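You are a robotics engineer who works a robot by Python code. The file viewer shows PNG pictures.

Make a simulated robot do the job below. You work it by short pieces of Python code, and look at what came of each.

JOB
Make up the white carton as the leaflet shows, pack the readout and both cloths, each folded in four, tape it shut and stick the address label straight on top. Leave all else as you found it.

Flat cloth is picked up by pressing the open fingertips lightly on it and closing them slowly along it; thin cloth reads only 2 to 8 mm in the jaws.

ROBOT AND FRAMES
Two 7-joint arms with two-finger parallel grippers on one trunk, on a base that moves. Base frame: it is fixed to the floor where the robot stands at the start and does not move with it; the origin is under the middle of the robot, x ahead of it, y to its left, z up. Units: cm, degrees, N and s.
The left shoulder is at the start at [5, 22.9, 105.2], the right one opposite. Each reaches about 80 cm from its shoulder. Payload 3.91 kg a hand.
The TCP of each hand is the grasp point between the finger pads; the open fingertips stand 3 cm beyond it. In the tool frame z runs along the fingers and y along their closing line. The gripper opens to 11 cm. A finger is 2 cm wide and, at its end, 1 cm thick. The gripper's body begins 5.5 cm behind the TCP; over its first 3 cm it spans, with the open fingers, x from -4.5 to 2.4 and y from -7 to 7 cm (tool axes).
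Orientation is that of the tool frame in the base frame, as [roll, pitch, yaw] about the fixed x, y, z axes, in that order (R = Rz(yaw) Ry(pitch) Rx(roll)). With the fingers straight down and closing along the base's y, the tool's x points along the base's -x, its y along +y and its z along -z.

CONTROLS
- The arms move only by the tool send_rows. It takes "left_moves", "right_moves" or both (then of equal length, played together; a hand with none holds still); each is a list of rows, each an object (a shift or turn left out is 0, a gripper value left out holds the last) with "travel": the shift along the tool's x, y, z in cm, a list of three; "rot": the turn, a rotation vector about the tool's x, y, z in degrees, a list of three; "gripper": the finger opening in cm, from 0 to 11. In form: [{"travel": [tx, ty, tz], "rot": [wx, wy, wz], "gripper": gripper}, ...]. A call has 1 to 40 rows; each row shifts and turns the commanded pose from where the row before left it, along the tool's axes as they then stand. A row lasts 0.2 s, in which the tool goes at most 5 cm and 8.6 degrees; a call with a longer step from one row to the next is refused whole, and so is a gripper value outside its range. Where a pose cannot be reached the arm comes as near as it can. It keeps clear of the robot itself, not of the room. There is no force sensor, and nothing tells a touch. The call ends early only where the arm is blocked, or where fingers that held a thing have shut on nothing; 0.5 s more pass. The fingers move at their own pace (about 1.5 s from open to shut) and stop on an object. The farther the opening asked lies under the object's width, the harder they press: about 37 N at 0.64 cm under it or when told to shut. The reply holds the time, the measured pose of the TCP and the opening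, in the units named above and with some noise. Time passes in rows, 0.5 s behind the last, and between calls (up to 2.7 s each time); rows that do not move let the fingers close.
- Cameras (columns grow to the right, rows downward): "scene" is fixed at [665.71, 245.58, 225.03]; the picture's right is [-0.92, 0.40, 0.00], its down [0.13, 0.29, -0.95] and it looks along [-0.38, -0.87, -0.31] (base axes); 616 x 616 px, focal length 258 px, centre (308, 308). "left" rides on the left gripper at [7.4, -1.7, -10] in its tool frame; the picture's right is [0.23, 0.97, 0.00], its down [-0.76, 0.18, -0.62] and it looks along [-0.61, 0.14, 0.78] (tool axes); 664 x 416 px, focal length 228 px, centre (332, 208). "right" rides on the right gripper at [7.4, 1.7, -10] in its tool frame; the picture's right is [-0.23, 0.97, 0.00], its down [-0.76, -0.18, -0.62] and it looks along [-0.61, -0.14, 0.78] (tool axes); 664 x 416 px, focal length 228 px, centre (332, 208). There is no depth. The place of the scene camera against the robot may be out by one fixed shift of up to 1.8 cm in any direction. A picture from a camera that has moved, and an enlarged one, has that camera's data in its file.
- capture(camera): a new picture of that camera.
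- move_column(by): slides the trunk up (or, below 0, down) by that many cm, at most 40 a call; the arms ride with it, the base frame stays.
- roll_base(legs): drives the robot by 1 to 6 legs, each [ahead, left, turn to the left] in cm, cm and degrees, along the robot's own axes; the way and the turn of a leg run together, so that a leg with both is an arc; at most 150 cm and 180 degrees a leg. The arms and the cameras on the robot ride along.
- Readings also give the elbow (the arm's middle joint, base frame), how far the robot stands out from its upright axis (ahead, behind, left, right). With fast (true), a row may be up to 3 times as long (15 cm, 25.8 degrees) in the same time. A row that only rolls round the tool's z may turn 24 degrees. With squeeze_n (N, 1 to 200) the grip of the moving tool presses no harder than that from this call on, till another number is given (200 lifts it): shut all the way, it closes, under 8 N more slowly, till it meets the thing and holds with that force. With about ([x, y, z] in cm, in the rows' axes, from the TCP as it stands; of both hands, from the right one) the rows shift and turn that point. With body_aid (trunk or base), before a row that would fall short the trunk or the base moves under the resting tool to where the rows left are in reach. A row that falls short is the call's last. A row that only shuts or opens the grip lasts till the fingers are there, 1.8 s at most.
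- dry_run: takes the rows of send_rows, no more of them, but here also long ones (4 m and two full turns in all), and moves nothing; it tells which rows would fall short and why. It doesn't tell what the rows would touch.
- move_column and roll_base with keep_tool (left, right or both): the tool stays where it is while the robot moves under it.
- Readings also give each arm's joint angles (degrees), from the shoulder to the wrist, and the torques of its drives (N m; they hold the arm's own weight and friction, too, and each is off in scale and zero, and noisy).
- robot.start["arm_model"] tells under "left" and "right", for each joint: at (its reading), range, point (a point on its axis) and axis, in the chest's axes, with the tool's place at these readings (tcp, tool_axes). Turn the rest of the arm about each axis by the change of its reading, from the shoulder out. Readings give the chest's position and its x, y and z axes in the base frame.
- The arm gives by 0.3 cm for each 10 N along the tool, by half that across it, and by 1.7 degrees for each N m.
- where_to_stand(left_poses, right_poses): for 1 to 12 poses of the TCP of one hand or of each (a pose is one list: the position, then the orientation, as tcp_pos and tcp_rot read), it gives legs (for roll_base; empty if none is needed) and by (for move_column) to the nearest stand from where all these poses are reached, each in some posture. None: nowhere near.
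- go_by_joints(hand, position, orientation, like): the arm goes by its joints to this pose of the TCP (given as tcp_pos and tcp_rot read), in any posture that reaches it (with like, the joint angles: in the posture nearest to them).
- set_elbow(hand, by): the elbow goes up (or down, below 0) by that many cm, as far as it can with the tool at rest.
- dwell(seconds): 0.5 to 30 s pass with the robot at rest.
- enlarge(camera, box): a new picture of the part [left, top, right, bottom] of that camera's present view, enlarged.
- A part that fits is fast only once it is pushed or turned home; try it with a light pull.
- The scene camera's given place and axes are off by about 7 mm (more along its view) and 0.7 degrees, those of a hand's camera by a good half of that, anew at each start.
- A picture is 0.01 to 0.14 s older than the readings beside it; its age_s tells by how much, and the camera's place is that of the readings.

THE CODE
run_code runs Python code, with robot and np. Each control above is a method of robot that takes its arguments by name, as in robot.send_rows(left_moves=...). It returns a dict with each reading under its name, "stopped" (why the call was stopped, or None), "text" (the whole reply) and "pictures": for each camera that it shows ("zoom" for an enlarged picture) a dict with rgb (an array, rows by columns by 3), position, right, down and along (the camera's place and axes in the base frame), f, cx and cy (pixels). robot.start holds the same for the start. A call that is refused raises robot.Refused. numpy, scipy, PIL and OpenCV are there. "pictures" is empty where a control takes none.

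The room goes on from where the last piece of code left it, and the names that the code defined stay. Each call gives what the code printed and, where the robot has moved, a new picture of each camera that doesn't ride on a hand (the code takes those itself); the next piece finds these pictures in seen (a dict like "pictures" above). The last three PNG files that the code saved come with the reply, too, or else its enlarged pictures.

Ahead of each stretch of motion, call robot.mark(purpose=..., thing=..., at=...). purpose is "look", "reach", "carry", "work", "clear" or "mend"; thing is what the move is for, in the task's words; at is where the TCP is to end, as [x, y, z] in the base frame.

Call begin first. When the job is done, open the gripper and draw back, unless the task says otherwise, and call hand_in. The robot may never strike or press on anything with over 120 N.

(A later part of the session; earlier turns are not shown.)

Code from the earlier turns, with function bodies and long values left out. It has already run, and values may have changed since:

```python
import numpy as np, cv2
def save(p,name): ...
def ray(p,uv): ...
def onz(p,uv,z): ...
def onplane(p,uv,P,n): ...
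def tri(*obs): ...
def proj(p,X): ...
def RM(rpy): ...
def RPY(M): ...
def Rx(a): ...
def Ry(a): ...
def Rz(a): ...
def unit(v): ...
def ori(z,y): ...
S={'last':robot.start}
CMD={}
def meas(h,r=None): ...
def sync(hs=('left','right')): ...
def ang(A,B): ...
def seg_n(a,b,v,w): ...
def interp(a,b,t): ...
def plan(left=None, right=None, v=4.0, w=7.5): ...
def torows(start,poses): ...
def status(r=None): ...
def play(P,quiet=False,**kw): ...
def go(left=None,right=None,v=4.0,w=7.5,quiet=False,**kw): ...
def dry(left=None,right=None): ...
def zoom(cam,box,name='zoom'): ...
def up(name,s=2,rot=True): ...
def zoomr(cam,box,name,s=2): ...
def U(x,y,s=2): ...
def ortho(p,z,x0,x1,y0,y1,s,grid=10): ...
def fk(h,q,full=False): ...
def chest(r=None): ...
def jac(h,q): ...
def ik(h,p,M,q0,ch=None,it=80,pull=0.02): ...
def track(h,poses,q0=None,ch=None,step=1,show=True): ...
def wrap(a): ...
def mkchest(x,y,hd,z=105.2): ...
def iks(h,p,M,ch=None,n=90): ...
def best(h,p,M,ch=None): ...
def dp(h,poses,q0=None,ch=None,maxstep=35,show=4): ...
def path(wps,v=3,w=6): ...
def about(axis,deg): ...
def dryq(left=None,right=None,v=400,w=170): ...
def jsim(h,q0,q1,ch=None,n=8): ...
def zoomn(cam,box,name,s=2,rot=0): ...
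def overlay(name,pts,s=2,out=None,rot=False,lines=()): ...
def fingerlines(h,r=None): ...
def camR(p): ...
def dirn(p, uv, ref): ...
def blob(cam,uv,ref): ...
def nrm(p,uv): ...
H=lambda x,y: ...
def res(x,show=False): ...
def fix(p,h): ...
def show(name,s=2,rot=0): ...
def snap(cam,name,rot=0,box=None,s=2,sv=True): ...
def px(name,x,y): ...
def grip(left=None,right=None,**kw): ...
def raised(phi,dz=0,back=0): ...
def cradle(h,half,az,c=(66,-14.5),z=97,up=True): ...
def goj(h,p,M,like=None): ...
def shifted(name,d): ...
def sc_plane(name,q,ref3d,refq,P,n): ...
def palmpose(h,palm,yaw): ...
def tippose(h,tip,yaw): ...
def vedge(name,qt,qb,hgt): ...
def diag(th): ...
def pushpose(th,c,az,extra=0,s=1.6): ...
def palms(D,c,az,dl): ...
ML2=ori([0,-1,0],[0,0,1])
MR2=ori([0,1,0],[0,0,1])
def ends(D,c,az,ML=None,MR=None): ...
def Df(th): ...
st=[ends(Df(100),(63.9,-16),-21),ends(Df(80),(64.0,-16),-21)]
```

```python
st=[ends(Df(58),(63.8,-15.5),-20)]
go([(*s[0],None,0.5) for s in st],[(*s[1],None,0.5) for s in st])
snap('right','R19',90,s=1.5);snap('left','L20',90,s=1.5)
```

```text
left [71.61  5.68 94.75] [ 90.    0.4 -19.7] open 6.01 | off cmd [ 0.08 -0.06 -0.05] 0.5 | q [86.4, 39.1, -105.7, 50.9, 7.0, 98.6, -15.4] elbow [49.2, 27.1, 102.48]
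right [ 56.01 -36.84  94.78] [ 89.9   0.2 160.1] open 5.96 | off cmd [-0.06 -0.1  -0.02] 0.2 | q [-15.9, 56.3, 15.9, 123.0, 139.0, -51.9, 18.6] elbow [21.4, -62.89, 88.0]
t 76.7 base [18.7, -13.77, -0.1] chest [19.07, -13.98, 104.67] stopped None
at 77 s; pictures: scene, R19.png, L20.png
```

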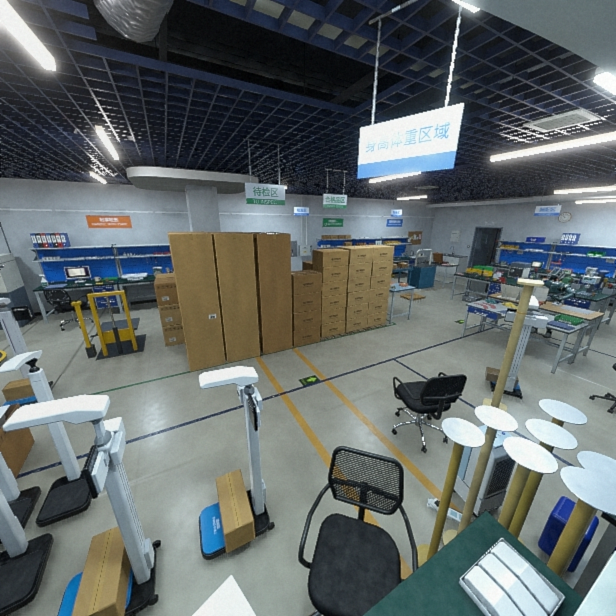

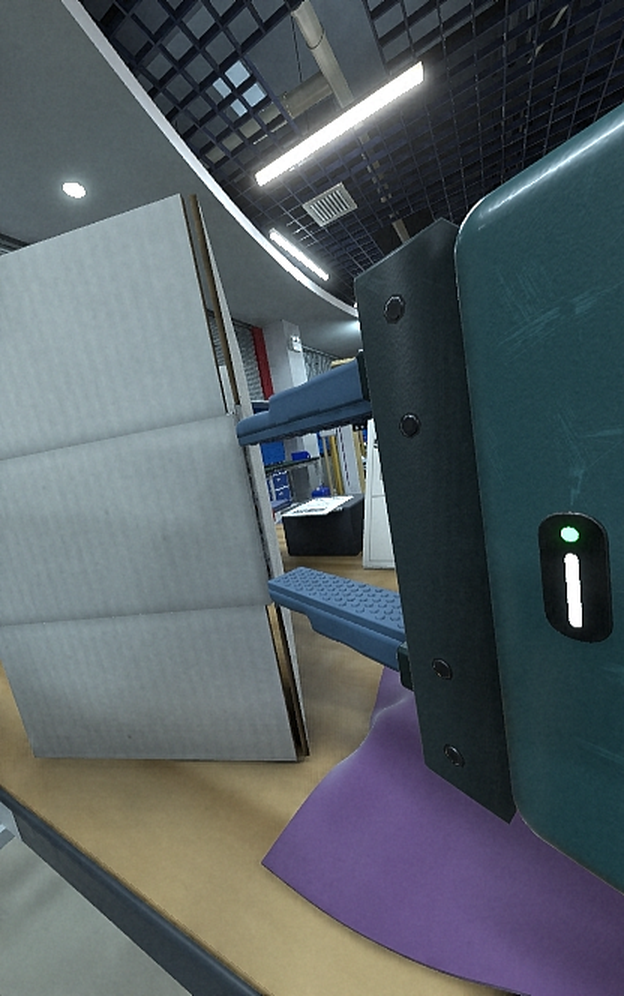

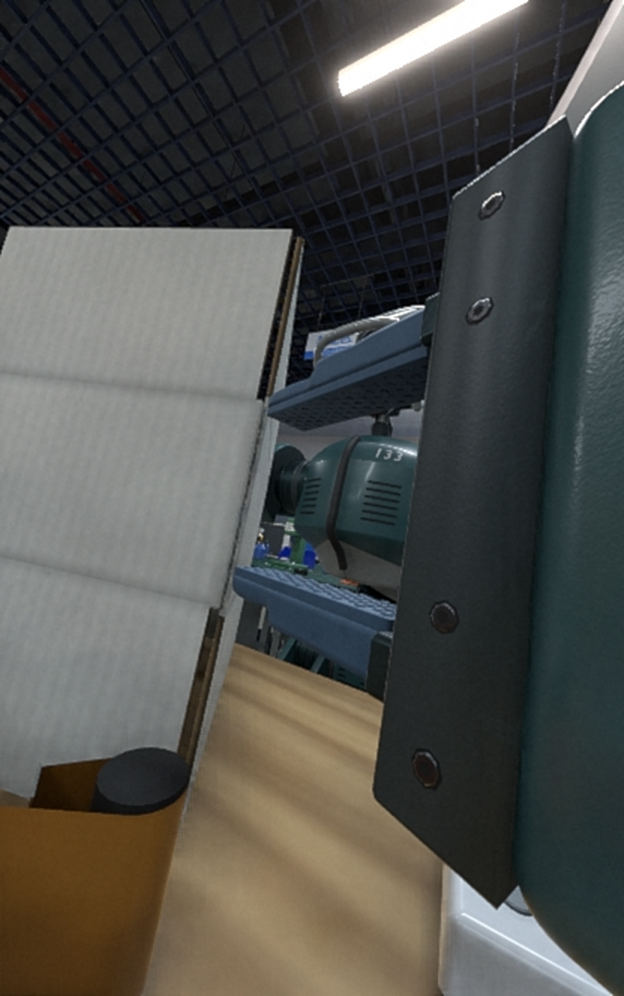

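```python
Ra=vedge('R19',(189,194),(301,759),28.0);Rb=vedge('R18',(195,174),(315,772),28.0)
print(Ra,Rb)
La=vedge('L20',(263,401),(218,609),9.8);Lb=vedge('L19',(296,388),(249,622),9.8);print(La,Lb)
La2=onz(*px('L20',297,233),108.37);Lb2=onz(*px('L19',327,220),108.37);print(La2,Lb2)
u=Rz(-21)@[0,1,0]
print('right moved out',-(Ra[0]-Rb[0])@u,'left',(La[0]-Lb[0])@u,(La2-Lb2)@u, diag(80))
print('B',onz(*px('R19',35,757),81.0),'D',onz(*px('L20',8,227),108.37))
for th in range(66,82,2): print(th,round(diag(th),2),end='; ')
```

```text
(array([ 57.44, -32.46, 108.88]), array([ 57.39, -32.4 ,  80.88])) (array([ 57.67, -31.76, 108.91]), array([ 57.68, -31.77,  80.91]))
(array([70.15,  0.78, 99.31]), array([70.21,  0.73, 89.51])) (array([70.46,  0.42, 99.39]), array([70.52,  0.35, 89.59]))
[ 70.36   0.93 108.37] [ 70.03   0.02 108.37]
right moved out 0.7363438128601832 left 0.22755018726762638 0.969659549803692 34.24742722049745
B [ 51.02 -15.91  81.  ] D [ 77.3  -15.51 108.37]
66 37.32; 68 36.92; 70 36.5; 72 36.07; 74 35.63; 76 35.18; 78 34.72; 80 34.25;
at 77 s; pictures: none, as the robot has not moved
```

```python
def ends2(D,c,az,dl):
    u=Rz(az)@[0,1,0];c=np.array([c[0],c[1],94.8]);A_=Rz(az+dl)@ML2;B_=Rz(az+dl)@MR2
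    return (c+u*D/2-3*A_[:,2],A_),(c-u*D/2-3*B_[:,2],B_)
st=[ends2(Df(71),(63.85,-15.85),-21,0),ends2(Df(100),(62.8,-16.3),-17,2),ends2(Df(120),(61.9,-16.8),-14,5),ends2(Df(137),(61.4,-17),-12,8)]
dryq([(*s[0],None) for s in st],[(*s[1],None) for s in st])
go([(*s[0],None,0.8) for s in st],[(*s[1],None,0.8) for s in st])
snap('right','R20',90,s=1.5);snap('left','L21',90,s=1.5)
```

```text
DRY: every row is in reach
left [63.76 -4.73 94.71] [90.   0.3 -3.4] open 6.01 | off cmd [ 0.23  0.22 -0.09] 0.7 | q [86.8, 55.1, -104.2, 99.7, 9.4, 50.0, -21.1] elbow [43.29, 33.3, 103.21]
right [ 59.23 -29.38  94.86] [ 89.6   0.2 176.2] open 5.94 | off cmd [-0.04 -0.33  0.06] 0.5 | q [16.7, 50.0, -14.1, 112.7, 134.8, -60.2, 21.8] elbow [31.8, -60.28, 85.89]
t 81.0 base [18.7, -13.77, -0.1] chest [19.07, -13.97, 104.79] stopped None
at 81 s; pictures: scene, R20.png, L21.png
```

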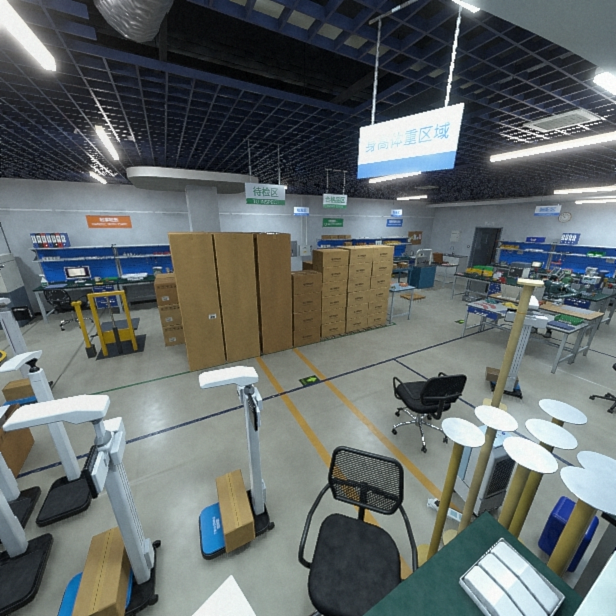

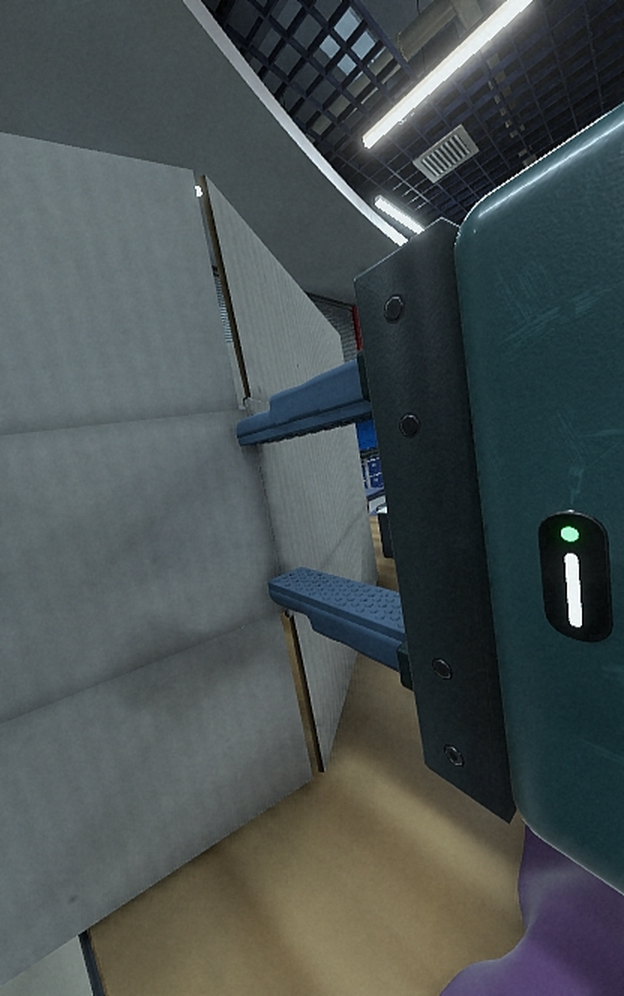

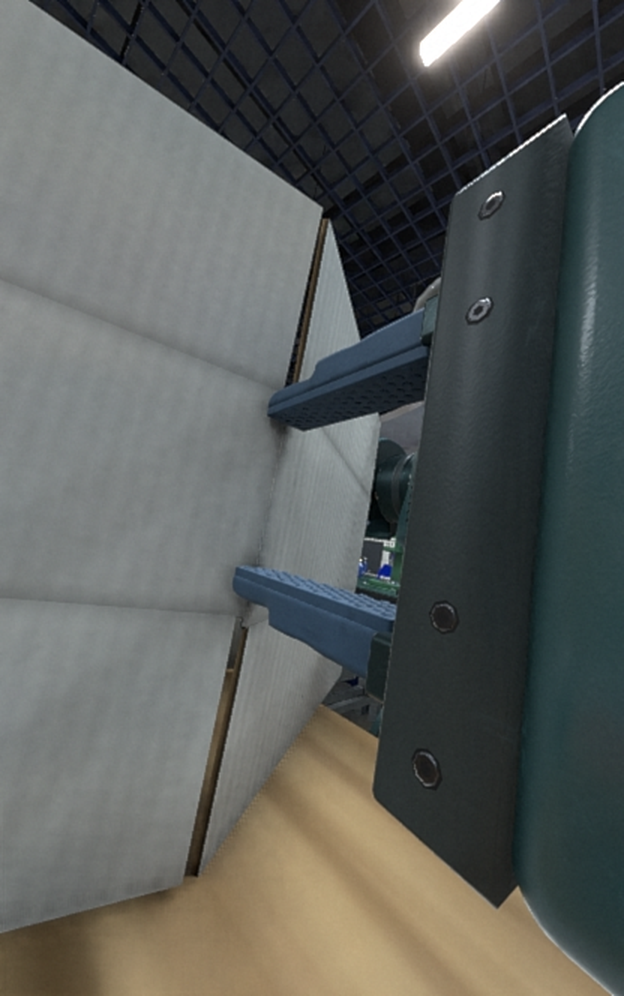

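```python
st=[ends2(Df(120),(62.3,-16.7),-16,5),ends2(Df(105),(63.8,-16.2),-20,2),ends2(Df(92),(64.2,-16.1),-21,0),ends2(Df(80),(64.2,-16.1),-21,0)]
go([(*s[0],None,0.7) for s in st],[(*s[1],None,0.7) for s in st])
snap('right','R21',90,s=1.5);snap('left','L22',90,s=1.5)
```

```text
left [71.6   2.84 94.74] [ 90.    0.1 -20.5] open 6.01 | off cmd [ 0.1  -0.07 -0.06] 0.5 | q [85.4, 37.5, -103.0, 53.2, 5.3, 95.2, -14.8] elbow [49.69, 26.31, 102.19]
right [ 56.86 -35.22  94.8 ] [ 89.9  -0.1 159. ] open 5.96 | off cmd [-0.04 -0.11  0.  ] 0.1 | q [-12.5, 57.3, 10.8, 124.2, 137.2, -46.9, 19.9] elbow [22.5, -63.09, 88.2]
t 85.3 base [18.7, -13.77, -0.1] chest [19.07, -13.97, 104.74] stopped None
at 85 s; pictures: scene, R21.png, L22.png
```

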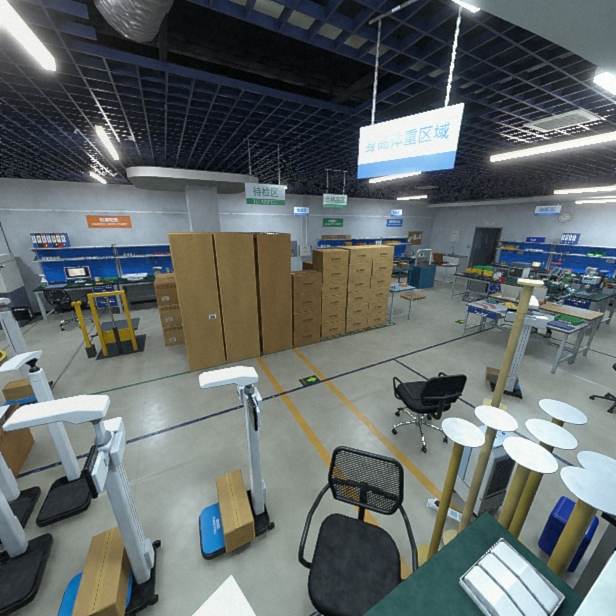

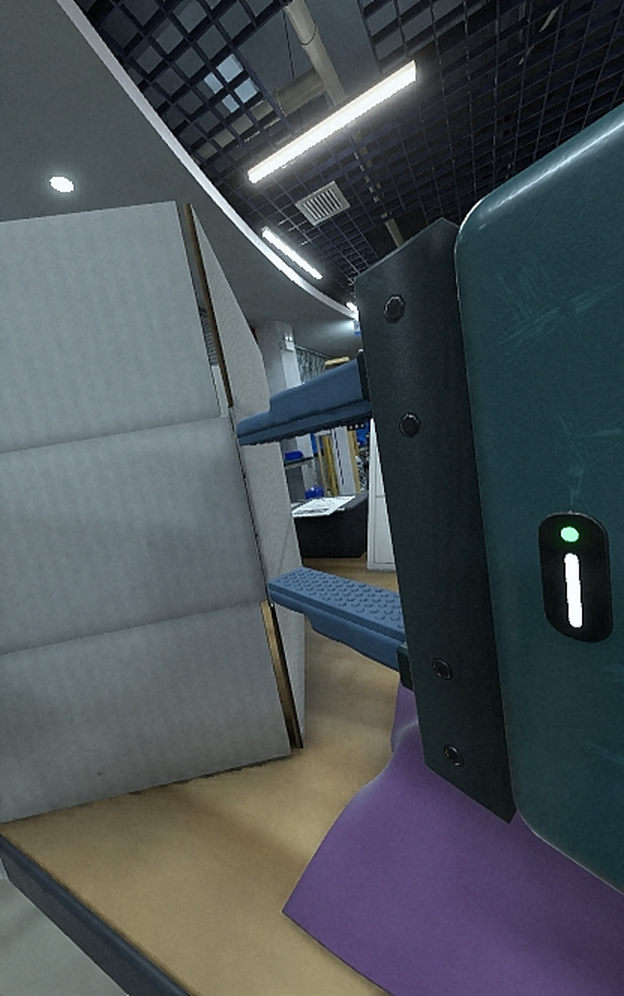

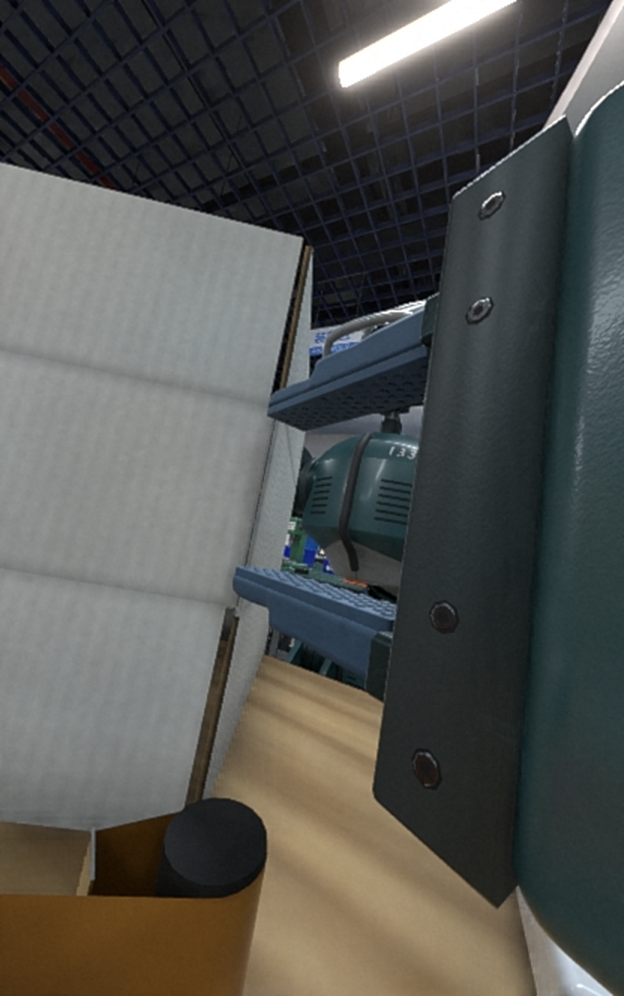

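```python
def hdir(name,q1,q2,z):
    a=onz(*px(name,*q1),z);b=onz(*px(name,*q2),z);d=b-a;return a,b,round(np.degrees(np.arctan2(d[1],d[0])),1),round(np.linalg.norm(d),1)
Ra=vedge('R21',(184,203),(295,752),28.0);print(Ra,(Ra[0]-Rb[0])@u)
print('R short top',hdir('R21',(175,202),(0,223),108.9),'bottom',hdir('R21',(290,755),(0,823),80.9))
print('R long top',hdir('R21',(191,205),(262,355),108.9),'bottom',hdir('R21',(302,747),(306,600),80.9))
La2=onz(*px('L22',307,242),108.37);print(La2,(La2-Lb2)@u)
print('L short top',hdir('L22',(302,237),(0,165),108.37),'long top',hdir('L22',(312,247),(309,345),108.37),hdir('L22',(203,812),(263,660),80.37))
```

```text
(array([ 58.63, -30.34, 108.89]), array([ 58.54, -30.24,  80.89])) 1.6711626026606652
R short top (array([ 58.33, -30.11, 108.9 ]), array([ 54.07, -24.11, 108.9 ]), np.float64(125.4), np.float64(7.4)) bottom (array([ 58.27, -30.07,  80.9 ]), array([ 49.46, -17.32,  80.9 ]), np.float64(124.7), np.float64(15.5))
R long top (array([ 58.93, -30.46, 108.9 ]), array([ 80.15, -17.96, 108.9 ]), np.float64(30.5), np.float64(24.6)) bottom (array([ 58.95, -30.45,  80.9 ]), array([ 75.45, -20.94,  80.9 ]), np.float64(30.0), np.float64(19.1))
[ 69.54  -1.65 108.37] -1.7327168377276618
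L short top (array([ 69.89,  -1.75, 108.37]), array([ 78.62, -13.81, 108.37]), np.float64(-54.1), np.float64(14.9)) long top (array([ 69.19,  -1.55, 108.37]), array([ 61.56,  -6.3 , 108.37]), np.float64(-148.1), np.float64(9.0)) (array([68.31, -2.3 , 80.37]), array([ 50.59, -12.94,  80.37]), np.float64(-149.0), np.float64(20.7))
at 85 s; pictures: none, as the robot has not moved
```

```python
def boxpts(x,y,z,d=1.0):
    ax=[np.linspace(a,b,max(2,int(np.ceil((b-a)/d))+1)) for a,b in(x,y,z)]
    G_=np.stack(np.meshgrid(*ax,indexing='ij'),-1).reshape(-1,3)
    on=np.zeros(len(G_),bool)
    for i,(a,b) in enumerate((x,y,z)): on|=np.isclose(G_[:,i],a)|np.isclose(G_[:,i],b)
    return G_[on]
def handpts(h,g):
    sg=-1 if h=='left' else 1;o={}
    f=[boxpts((-1,1),(g/2,g/2+1),(0,3)),boxpts((-1,1),(g/2,g/2+1.7),(-5.5,0))];f=np.vstack(f);o['finger']=np.vstack([f,f*[1,-1,1]])
    o['body']=np.vstack([boxpts((-4.5,2.4),(-7,7),(-8.5,-5.5)),boxpts((-4.5,3.2),(-6.5,6.5),(-13,-8.5),1.5),boxpts((-4,4),(-4,4),(-23,-13),2)])
    o['cam']=boxpts((5.8,10.4),(sg*1.9-2.2,sg*1.9+2.2),(-13.5,-8.8),1.5)
    return o
def obox(c,half,Rm=np.eye(3)): return (np.array(c,float),np.array(half,float),Rm)
def sdf(P,b):
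    q=np.abs((P-b[0])@b[2])-b[1];return np.linalg.norm(np.maximum(q,0),axis=1)+np.minimum(q.max(1),0)
OBS={'table':obox([77,-4,79.3],[30,76,1.5],Rz(3.8)),'labelblock':obox([92.5,-16,84.4],[9,6.6,3.6],Rz(4)),
     'leaflet':obox([90.3,-46,93.6],[0.4,22,14.6],Rz(3.8)@Ry(27.5)),'gun':obox([88.5,1.6,83.8],[16,5.5,3],Rz(14)),'readout':obox([60.6,14,82.3],[8.3,5,1.6],Rz(7))}
def clear(h,poses,obs,g=None,extra=None,lim=3.0,verbose=True):
    worst={};g=S['last'][h+'_opening'] if g is None else g;hp=handpts(h,g)
    for i,(p,M,*r) in enumerate(poses):
        if r and r[0] is not None: hp=handpts(h,r[0])
        parts=dict(hp);parts.update(extra or {})
        for pn,P in parts.items():
            W=p+P@M.T
            for on,b in obs.items():
                d=sdf(W,b).min()
                if d<worst.get((pn,on),(lim,))[0]: worst[(pn,on)]=(round(float(d),1),i)
    if verbose: print(h,'clearance',worst or 'all > %g'%lim,'of',len(poses))
    return worst
def handgap(P,gl,gr,extra=None):
    from scipy.spatial import cKDTree
    a=np.vstack(list(handpts('left',gl).values())+list((extra or {}).values()));b=np.vstack(list(handpts('right',gr).values()));w=(99,0)
    for i,(l,r) in enumerate(zip(P['left'],P['right'])):
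        d=cKDTree(l[0]+a@l[1].T).query(r[0]+b@r[1].T)[0].min();w=min(w,(round(float(d),1),i))
    print('hand to hand',w);return w
BC=np.array([64.05,-15.95,0]);BG=32.0
def bframe(c=None,g=None):
    g=BG if g is None else g;return (BC if c is None else np.array([c[0],c[1],0.])),Rz(g)@[1,0,0],Rz(g)@[0,1,0]
UPV=np.array([0,0,1.])
def flappose(out,hd,zh,phi,r,tilt,c=None):
    # out: unit vector from the box centre to the flap; finger's flat side pushes, camera on the outer side
    M=ori(-UPV*np.cos(np.radians(tilt))-out*np.sin(np.radians(tilt)),np.cross(-UPV,out))
    if M[:,0]@out<0: M=M@Rz(180)
    s,c_=np.sin(np.radians(phi)),np.cos(np.radians(phi));f=-out*s+UPV*c_;n=out*c_+UPV*s
    contact=(BC if c is None else c)+out*hd+UPV*zh+r*f+0.15*n
    side=-1 if M[:,0]@n>0 else 1
    return contact-side*M[:,0]-3*M[:,2],M
e1=Rz(33)@[1,0,0]
def shortseq(out,zh,tilt):
    pre=flappose(out,15.8,zh,0,7,tilt)
    arc=[flappose(out,13.25,zh,ph,r,tilt) for ph,r in((0,7),(20,7),(40,7),(60,7),(78,7.2),(105,5.5),(122,5.8),(138,6))]
    return pre,arc
preL,arcL=shortseq(e1,99.3,3);preR,arcR=shortseq(-e1,99.6,3)
for dz in(8,13,18):
    ch=mkchest(19.07,-13.97,0,104.7+dz);print(dz)
    for h,pp in(('left',[preL,arcL[-1]]),('right',[preR,arcR[-1]])):
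        for q in pp: best(h,*q,ch)
```

```text
8
left [ 78.4  -6.6 109.2] 
  q6+1 n=23 margin 21 q=[ 116.   -0. -124.   36.  -45.   94.   62.] elbow=[ 52.   7. 125.] ez[117,127]
  q6-1 n=23 margin 21 q=[ 116.   -0. -124.   36.  135.  -94. -118.] elbow=[ 52.   7. 125.] ez[117,127]
left [ 71.  -11.4  98. ] 
  q6+1 n=25 margin 34 q=[ 107.   11. -110.   71.  -66.   81.   89.] elbow=[ 54.  13. 121.] ez[106,129]
  q6-1 n=25 margin 34 q=[ 107.   11. -110.   71.  114.  -81.  -91.] elbow=[ 54.  13. 121.] ez[106,129]
right [ 49.7 -25.3 109.5] 
  q6+1 n=29 margin 18 q=[ 115.   40.  -82.  126.  -63.   96. -124.] elbow=[ 47. -55. 124.] ez[116,141]
  q6-1 n=29 margin 18 q=[115.  40. -82. 126. 117. -96.  56.] elbow=[ 47. -55. 124.] ez[116,141]
right [ 57.1 -20.5  98.3] 
  q6+1 n=25 margin 29 q=[ 102.   30.  -94.  115.  -82.   86. -129.] elbow=[ 51. -51. 118.] ez[105,138]
  q6-1 n=25 margin 29 q=[102.  30. -94. 115.  98. -86.  51.] elbow=[ 51. -51. 118.] ez[105,138]
13
left [ 78.4  -6.6 109.2] 
  q6+1 n=26 margin 26 q=[ 111.    4. -119.   44.  -53.   89.   67.] elbow=[ 53.   9. 128.] ez[117,131]
  q6-1 n=26 margin 26 q=[ 111.    4. -119.   44.  127.  -89. -113.] elbow=[ 53.   9. 128.] ez[117,131]
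left [ 71.  -11.4  98. ] 
  q6+1 n=28 margin 34 q=[ 100.   11. -107.   72.  -73.   79.   90.] elbow=[ 54.  13. 122.] ez[106,132]
  q6-1 n=28 margin 34 q=[ 100.   11. -107.   72.  107.  -79.  -90.] elbow=[ 54.  13. 122.] ez[106,132]
right [ 49.7 -25.3 109.5] 
  q6+1 n=30 margin 14 q=[  99.   40.  -75.  130.  -74.  100. -120.] elbow=[ 49. -55. 122.] ez[115,147]
  q6-1 n=30 margin 14 q=[  99.   40.  -75.  130.  106. -100.   60.] elbow=[ 49. -55. 122.] ez[115,147]
right [ 57.1 -20.5  98.3] 
  q6+1 n=25 margin 28 q=[  91.   30.  -92.  116.  -92.   86. -127.] elbow=[ 52. -51. 118.] ez[105,140]
  q6-1 n=25 margin 28 q=[ 91.  30. -92. 116.  88. -86.  53.] elbow=[ 52. -51. 118.] ez[105,140]
18
left [ 78.4  -6.6 109.2] 
  q6+1 n=28 margin 29 q=[ 106.    6. -116.   48.  -59.   85.   69.] elbow=[ 54.  10. 130.] ez[118,135]
  q6-1 n=28 margin 29 q=[ 106.    6. -116.   48.  121.  -85. -111.] elbow=[ 54.  10. 130.] ez[118,135]
left [ 71.  -11.4  98. ] 
  q6+1 n=30 margin 35 q=[  90.   12. -101.   71.  -83.   79.   91.] elbow=[ 55.  13. 122.] ez[107,134]
  q6-1 n=30 margin 35 q=[  90.   12. -101.   71.   97.  -79.  -89.] elbow=[ 55.  13. 122.] ez[107,134]
right [ 49.7 -25.3 109.5] 
  q6+1 n=29 margin 11 q=[  86.   39.  -73.  133.  -84.  101. -119.] elbow=[ 49. -55. 122.] ez[116,150]
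  q6-1 n=29 margin 11 q=[  86.   39.  -73.  133.   96. -101.   61.] elbow=[ 49. -55. 122.] ez[116,150]
right [ 57.1 -20.5  98.3] 
  q6+1 n=26 margin 29 q=[  85.   30.  -94.  115. -100.   84. -128.] elbow=[ 52. -51. 120.] ez[106,142]
  q6-1 n=26 margin 29 q=[ 85.  30. -94. 115.  80. -84.  52.] elbow=[ 52. -51. 120.] ez[106,142]
at 85 s; pictures: none, as the robot has not moved
```

```python
robot.mark(purpose='reach',thing='short bottom flaps of the carton',at=[float(x) for x in preR[0]])
r=robot.move_column(by=10);S['last']=r;sync();status()
tube=obox([BC[0],BC[1],94.9],[13.5,9.5,14.1],Rz(33))
pl_,Ml_=CMD['left'];pr_,Mr_=CMD['right']
def mid(a,b,t,off): q=interp(a,b,t);return q[0]+np.array(off,float),q[1]
wl=[(*mid(CMD['left'],preL,0.5,[1,1.5,4]),None),(*preL,None)]
wr=[(*mid(CMD['right'],preR,0.5,[-1.5,-2.5,4]),None),(*preR,None)]
P=plan(wl,wr)
for h in P: clear(h,P[h],dict(OBS,tube=tube))
dryq(wl+[(*a,None) for a in arcL],wr+[(*a,None) for a in arcR])
```

```text
left [ 71.55   2.83 104.64] [ 89.9   0.2 -20.6] open 6.01 | off cmd [0. 0. 0.] 0.0 | q [86.4, 37.3, -105.6, 53.2, 7.1, 95.3, -15.8] elbow [49.79, 26.21, 112.59]
right [ 56.85 -35.18 104.65] [ 89.9  -0.1 159. ] open 5.96 | off cmd [0. 0. 0.] 0.0 | q [-12.7, 57.6, 10.6, 124.2, 137.8, -46.6, 19.3] elbow [22.49, -63.21, 98.4]
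t 87.1 base [18.7, -13.77, -0.1] chest [19.09, -13.99, 114.71] stopped None
left clearance {('finger', 'tube'): (0.2, 0)} of 14
right clearance {('finger', 'tube'): (0.7, 0)} of 14
DRY: every row is in reach
at 87 s; pictures: scene
```

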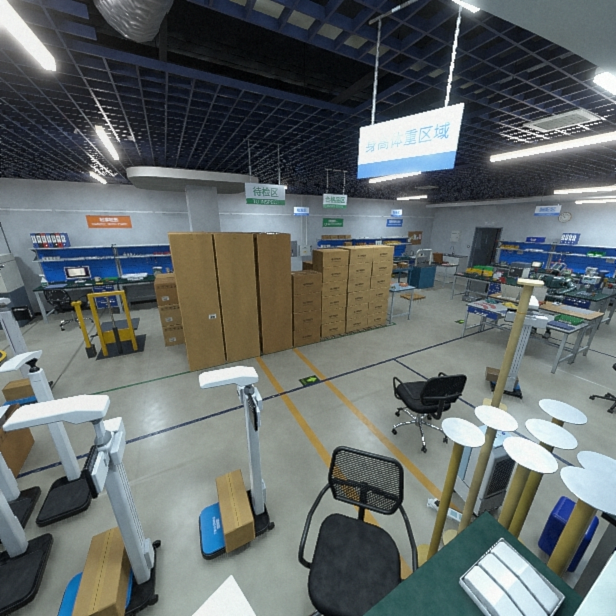

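```python
play(P)
snap('right','R22',180);snap('left','L23',180)
```

```text
left [ 78.36  -6.63 109.3 ] [-179.7    3.    33. ] open 6.01 | off cmd [-0.04  0.    0.06] 0.3 | q [114.8, 0.7, -124.3, 38.7, -46.3, 92.2, 63.5] elbow [52.7, 7.7, 126.69]
right [ 49.65 -25.31 109.7 ] [-179.7    3.  -146.7] open 5.96 | off cmd [-0.05 -0.04  0.16] 0.4 | q [95.9, 36.8, -65.0, 127.8, 109.2, -107.9, 61.7] elbow [49.8, -53.89, 118.19]
t 90.4 base [18.7, -13.77, -0.1] chest [19.06, -13.98, 114.68] stopped None
at 90 s; pictures: scene, R22.png, L23.png
```

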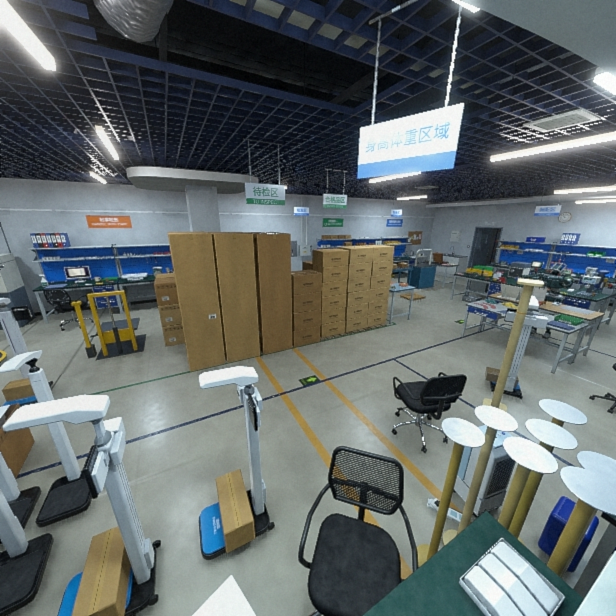

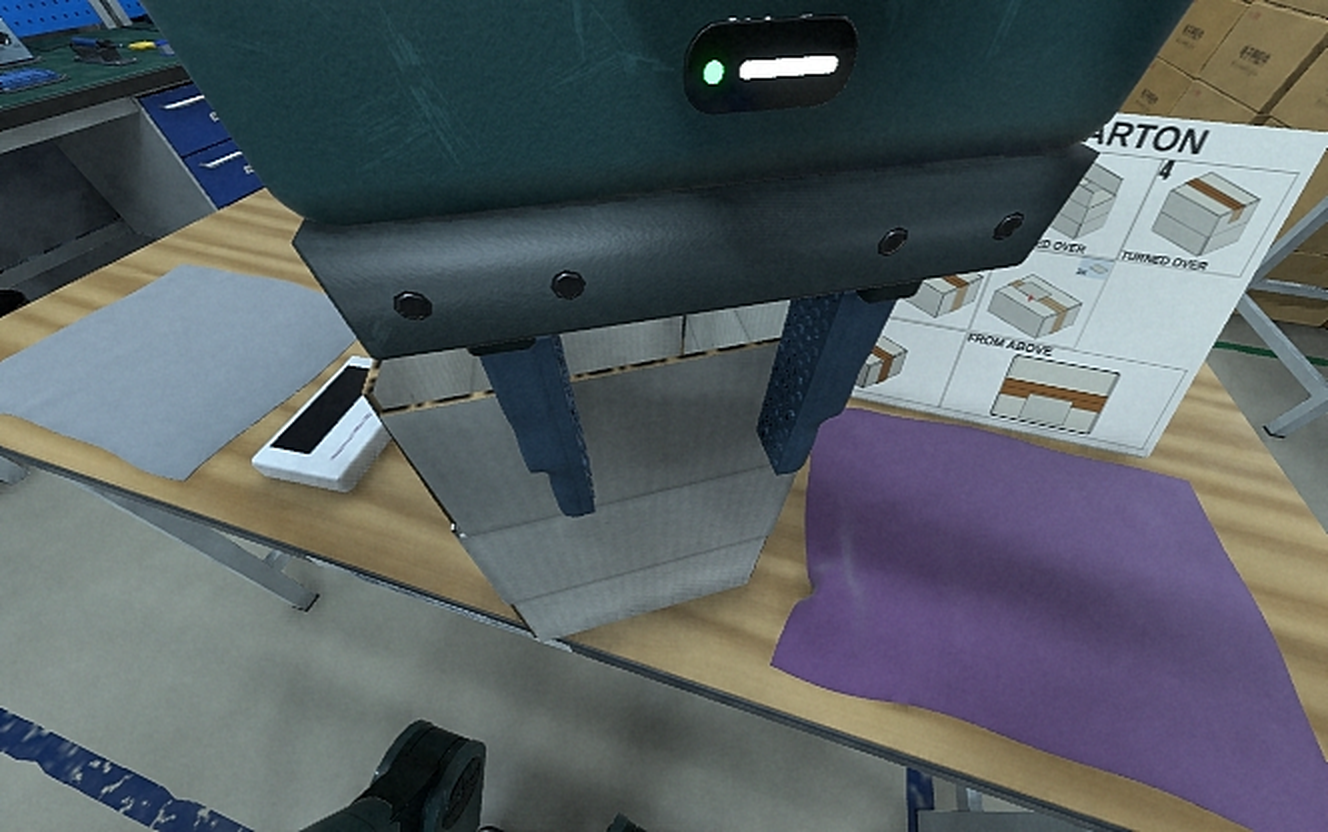

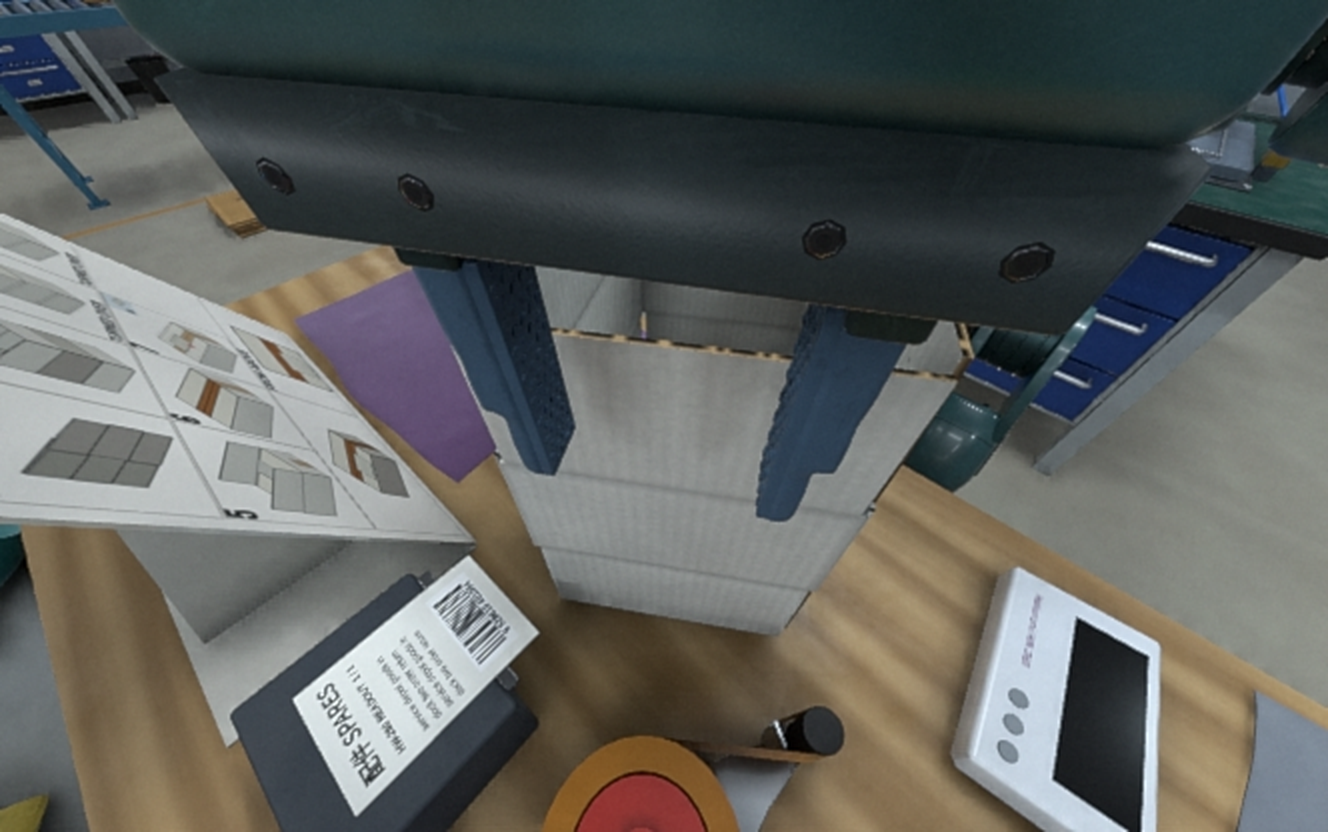

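```python
def rel(P): 
    d=P-BC;return np.array([d@e1,d@np.cross(UPV,e1),P[2]])
print('L',[rel(x) for x in vedge('L23',(955,377),(779,634),28)],rel(onz(*px('L23',553,331),108.6)),rel(onz(*px('L23',868,513),99.4)),rel(onz(*px('L23',500,460),99.4)),rel(onz(*px('L23',562,598),80.7)))
print('R',[rel(x) for x in vedge('R22',(382,413),(538,640),28)],rel(onz(*px('R22',780,341),108.9)),rel(onz(*px('R22',460,535),99.7)),rel(onz(*px('R22',747,583),80.9)))
```

```text
L [array([ 12.43,   8.76, 107.97]), array([12.4 ,  8.71, 79.97])] [ 13.95  -4.35 108.6 ] [12.55  8.91 99.4 ] [13.61 -8.96 99.4 ] [13.77 -8.7  80.7 ]
R [array([-12.26,  10.24, 107.04]), array([-12.3 ,  10.3 ,  79.04])] [-13.71  -4.5  108.9 ] [-13.56   9.74  99.7 ] [-12.25  -7.69  80.9 ]
at 90 s; pictures: none, as the robot has not moved
```

```python
eL=Rz(34.5)@[1,0,0];e2=np.cross(UPV,e1)
cL=BC-0.3*e2;cR=BC+0.9*e2
prof=((0,7),(20,7),(40,7),(60,7),(78,7.2),(105,5.5),(122,5.8),(138,6))
arcL=[flappose(eL,12.95,99.3,ph,r,3,cL) for ph,r in prof];arcR=[flappose(-eL,12.85,99.6,ph,r,3,cR) for ph,r in prof]
robot.mark(purpose='work',thing='fold the short bottom flaps',at=[float(x) for x in arcR[-1][0]])
go([(*a,None,1.2) for a in arcL[:6]],[(*a,None,1.2) for a in arcR[:6]])
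snap('right','R23',180);snap('left','L24',180)
```

```text
left [ 69.67 -12.38 101.23] [179.9   2.8  34.3] open 6.01 | off cmd [-0.11 -0.01  0.16] 0.3 | q [118.7, 5.3, -125.2, 73.9, -48.6, 71.5, 86.2] elbow [51.79, 10.21, 128.6]
right [ 57.96 -19.02 101.67] [ 180.     3.  -145.4] open 5.94 | off cmd [-0.11 -0.05  0.3 ] 0.1 | q [95.7, 27.0, -85.1, 111.2, 95.1, -93.2, 50.0] elbow [52.5, -49.09, 117.69]
t 94.3 base [18.7, -13.77, -0.1] chest [19.02, -13.97, 114.7] stopped None
at 94 s; pictures: scene, R23.png, L24.png
```

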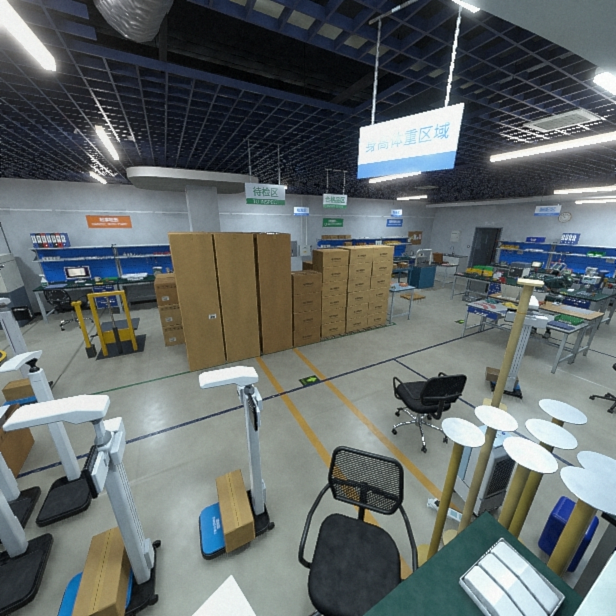

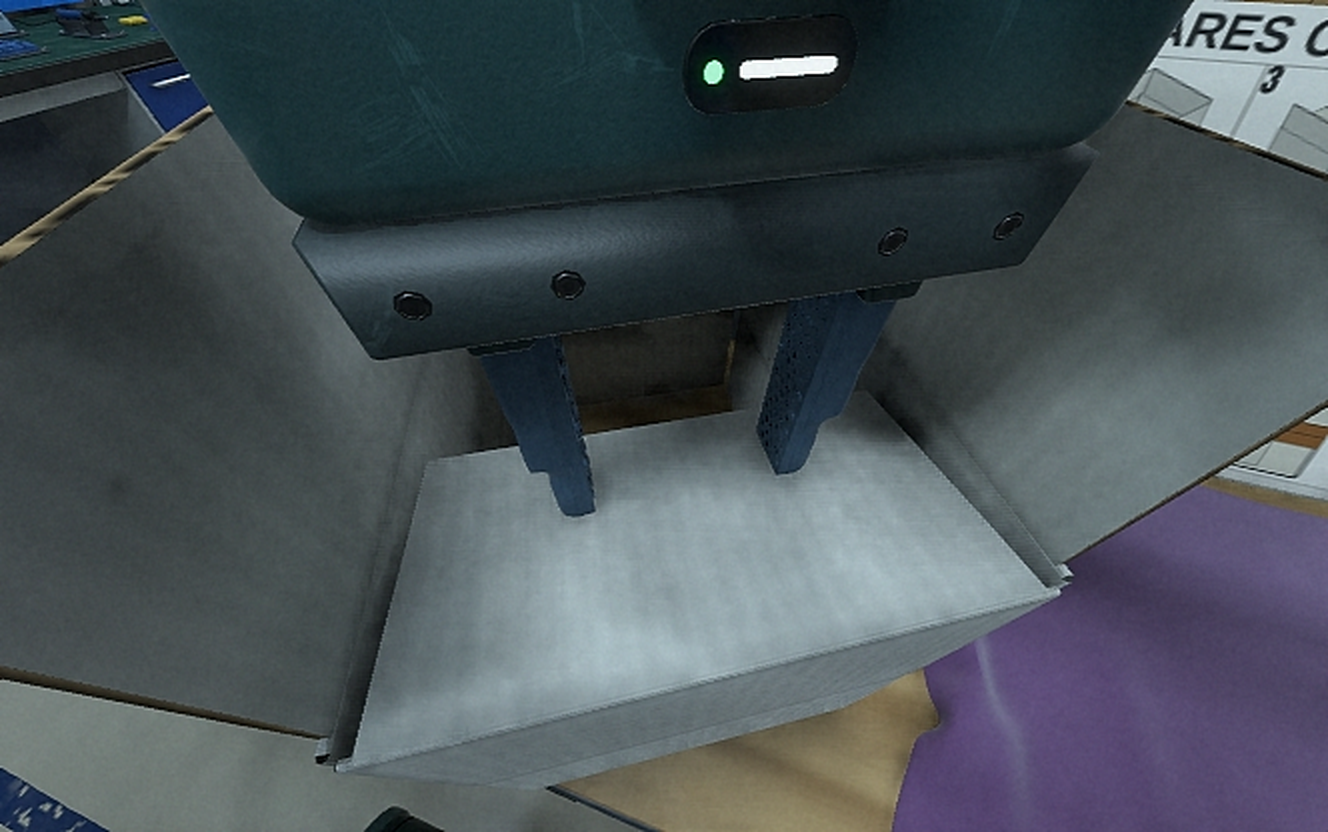

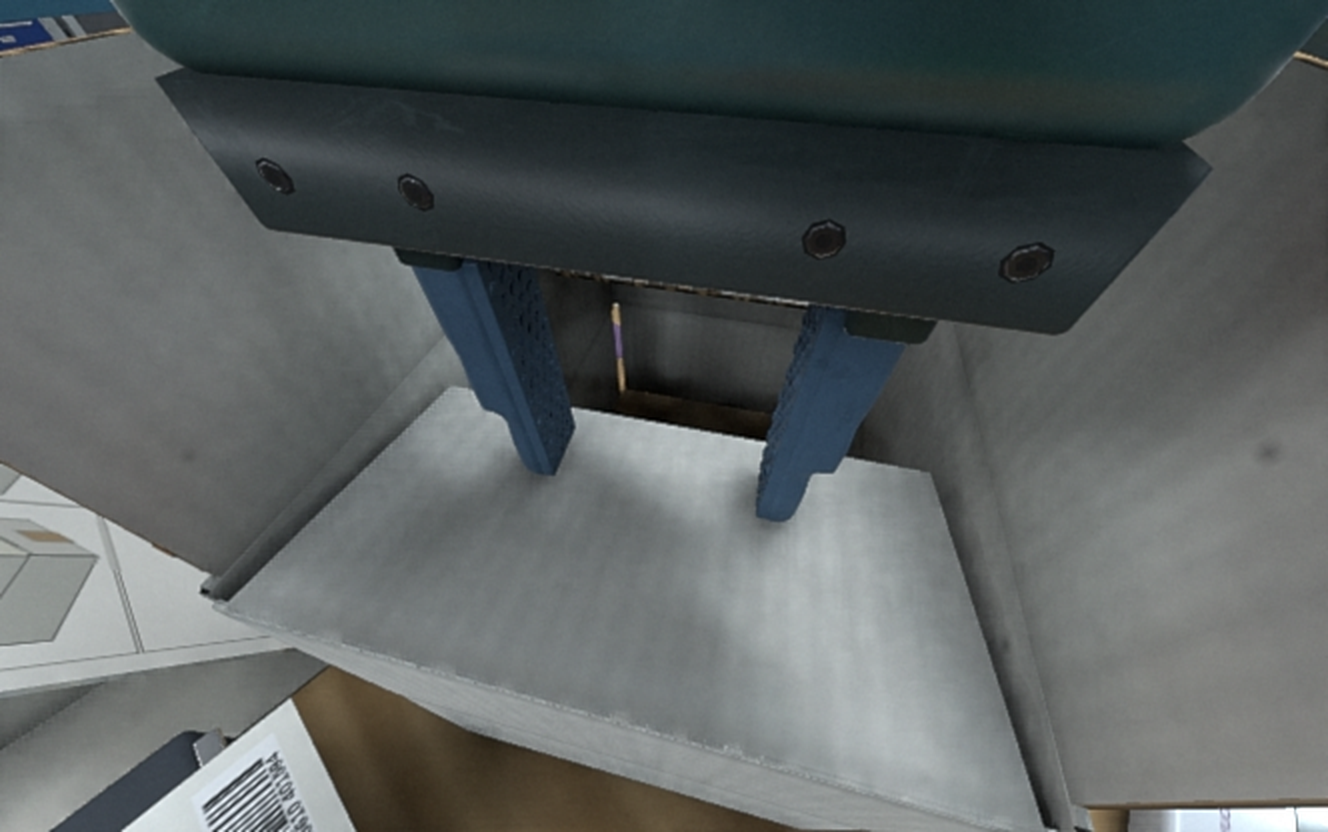

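```python
def dev(h): return meas(h)[0]-CMD[h][0]
for ph,r_ in((113,5.6),(122,5.8),(131,5.9),(139,6.0)):
    go([(*flappose(eL,12.95,99.3,ph,r_,3,cL),None,1.0)],[(*flappose(-eL,12.85,99.6,ph,r_,3,cR),None,1.0)],quiet=True)
    print(ph,dev('left'),dev('right'))
    if dev('left')[2]>0.45 or dev('right')[2]>0.6: break
snap('right','R24',180);snap('left','L25',180)
```

```text
113 [-0.11 -0.01  0.21] [-0.02 -0.01  0.32]
122 [-0.14 -0.07  0.19] [-0.02  0.03  0.36]
131 [-0.2  -0.07  0.19] [0.02 0.04 0.28]
139 [-0.11 -0.09  0.11] [0.04 0.03 0.23]
at 97 s; pictures: scene, R24.png, L25.png
```

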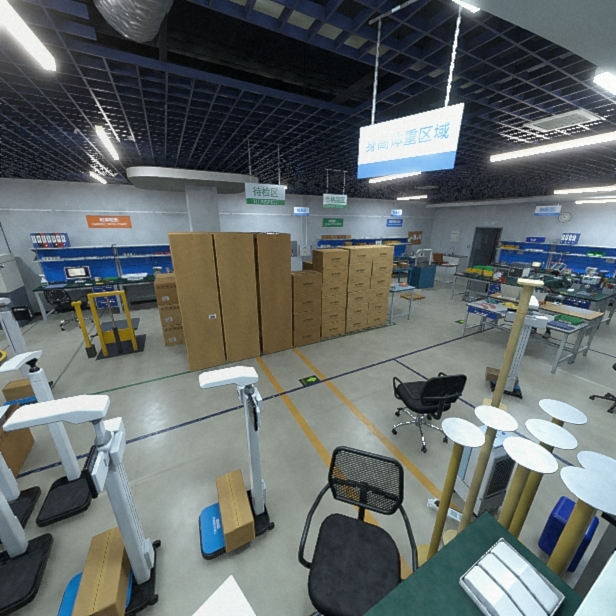

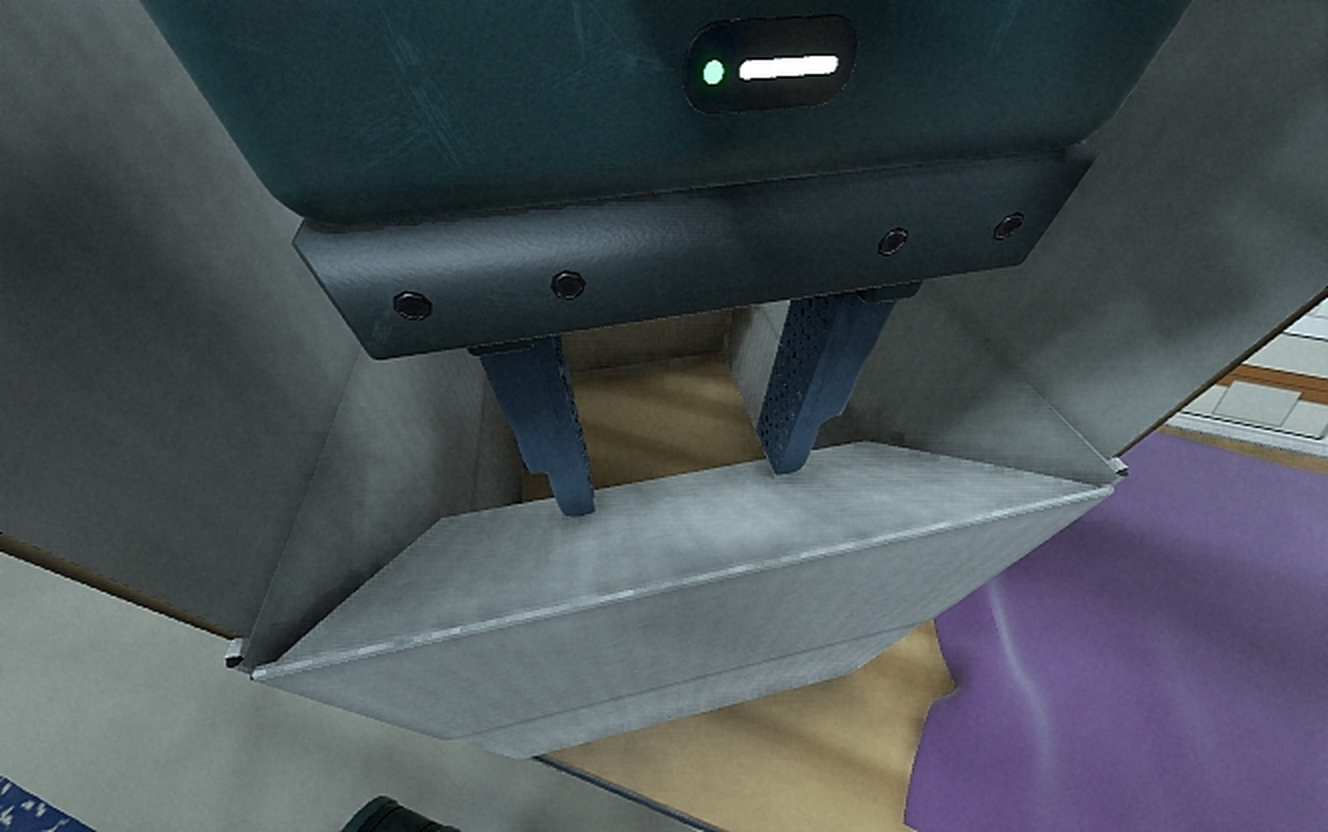

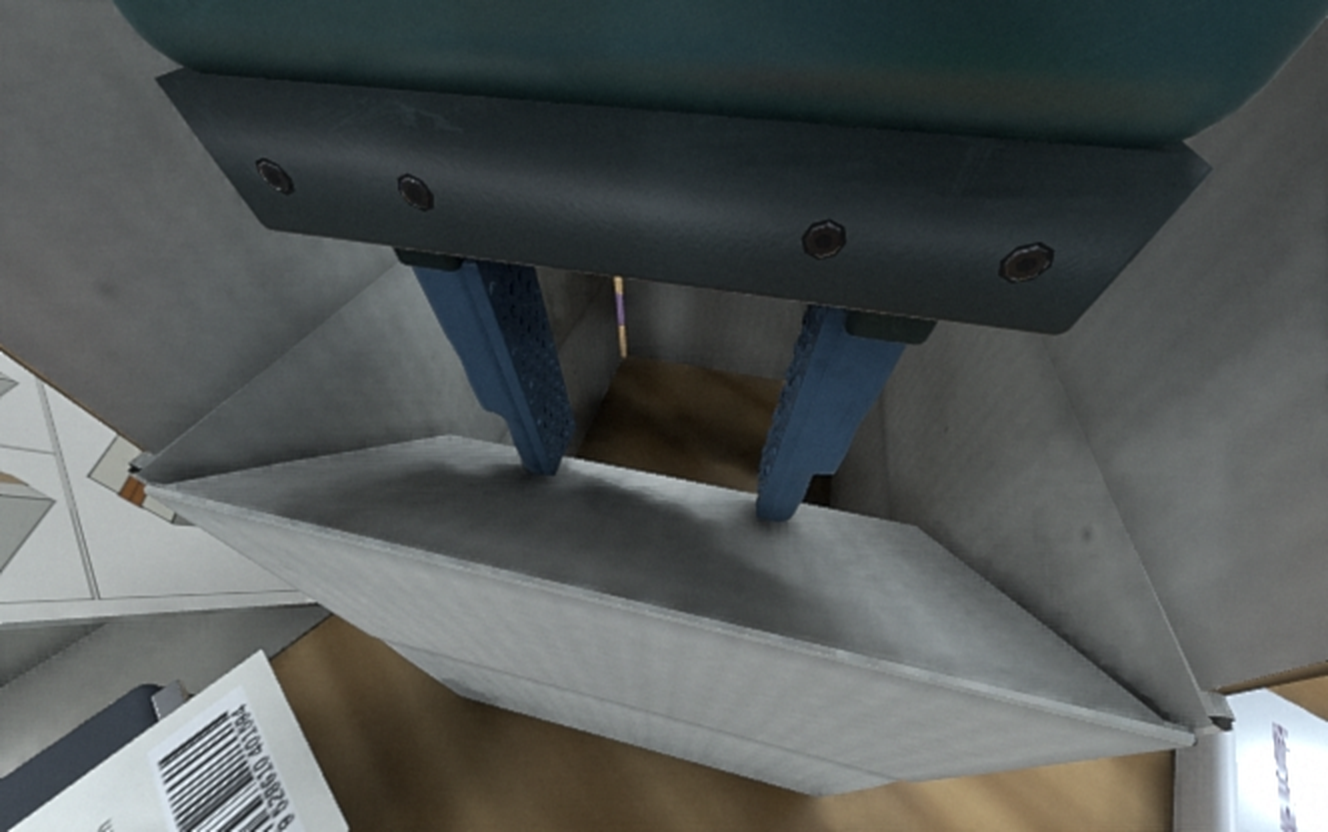

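```python
bl=flappose(eL,12.95,99.3,105,5.5,3,cL);br=flappose(-eL,12.85,99.6,105,5.5,3,cR)
go([(*flappose(eL,12.95,99.3,122,5.8,3,cL),None,1.5),(*bl,None,1.5),(bl[0]+[0,0,5.5]+0.7*eL,bl[1],None,2)],[(*flappose(-eL,12.85,99.6,122,5.8,3,cR),None,1.5),(*br,None,1.5),(br[0]+[0,0,5.5]-0.7*eL,br[1],None,2)])
snap('right','R25',180);snap('left','L26',180)
```

```text
left [ 70.3  -11.94 106.59] [-180.     3.    34.3] open 6.01 | off cmd [-0.06  0.04  0.02] 0.2 | q [122.0, 5.7, -122.1, 69.4, -46.5, 79.1, 83.8] elbow [50.89, 10.4, 130.11]
right [ 57.41 -19.4  107.  ] [-179.9    3.  -145.4] open 5.96 | off cmd [-0.09 -0.04  0.13] 0.1 | q [101.0, 27.0, -80.7, 109.9, 101.8, -98.1, 50.0] elbow [52.1, -49.09, 120.3]
t 98.6 base [18.7, -13.77, -0.1] chest [19.08, -13.98, 114.6] stopped None
at 99 s; pictures: scene, R25.png, L26.png
```

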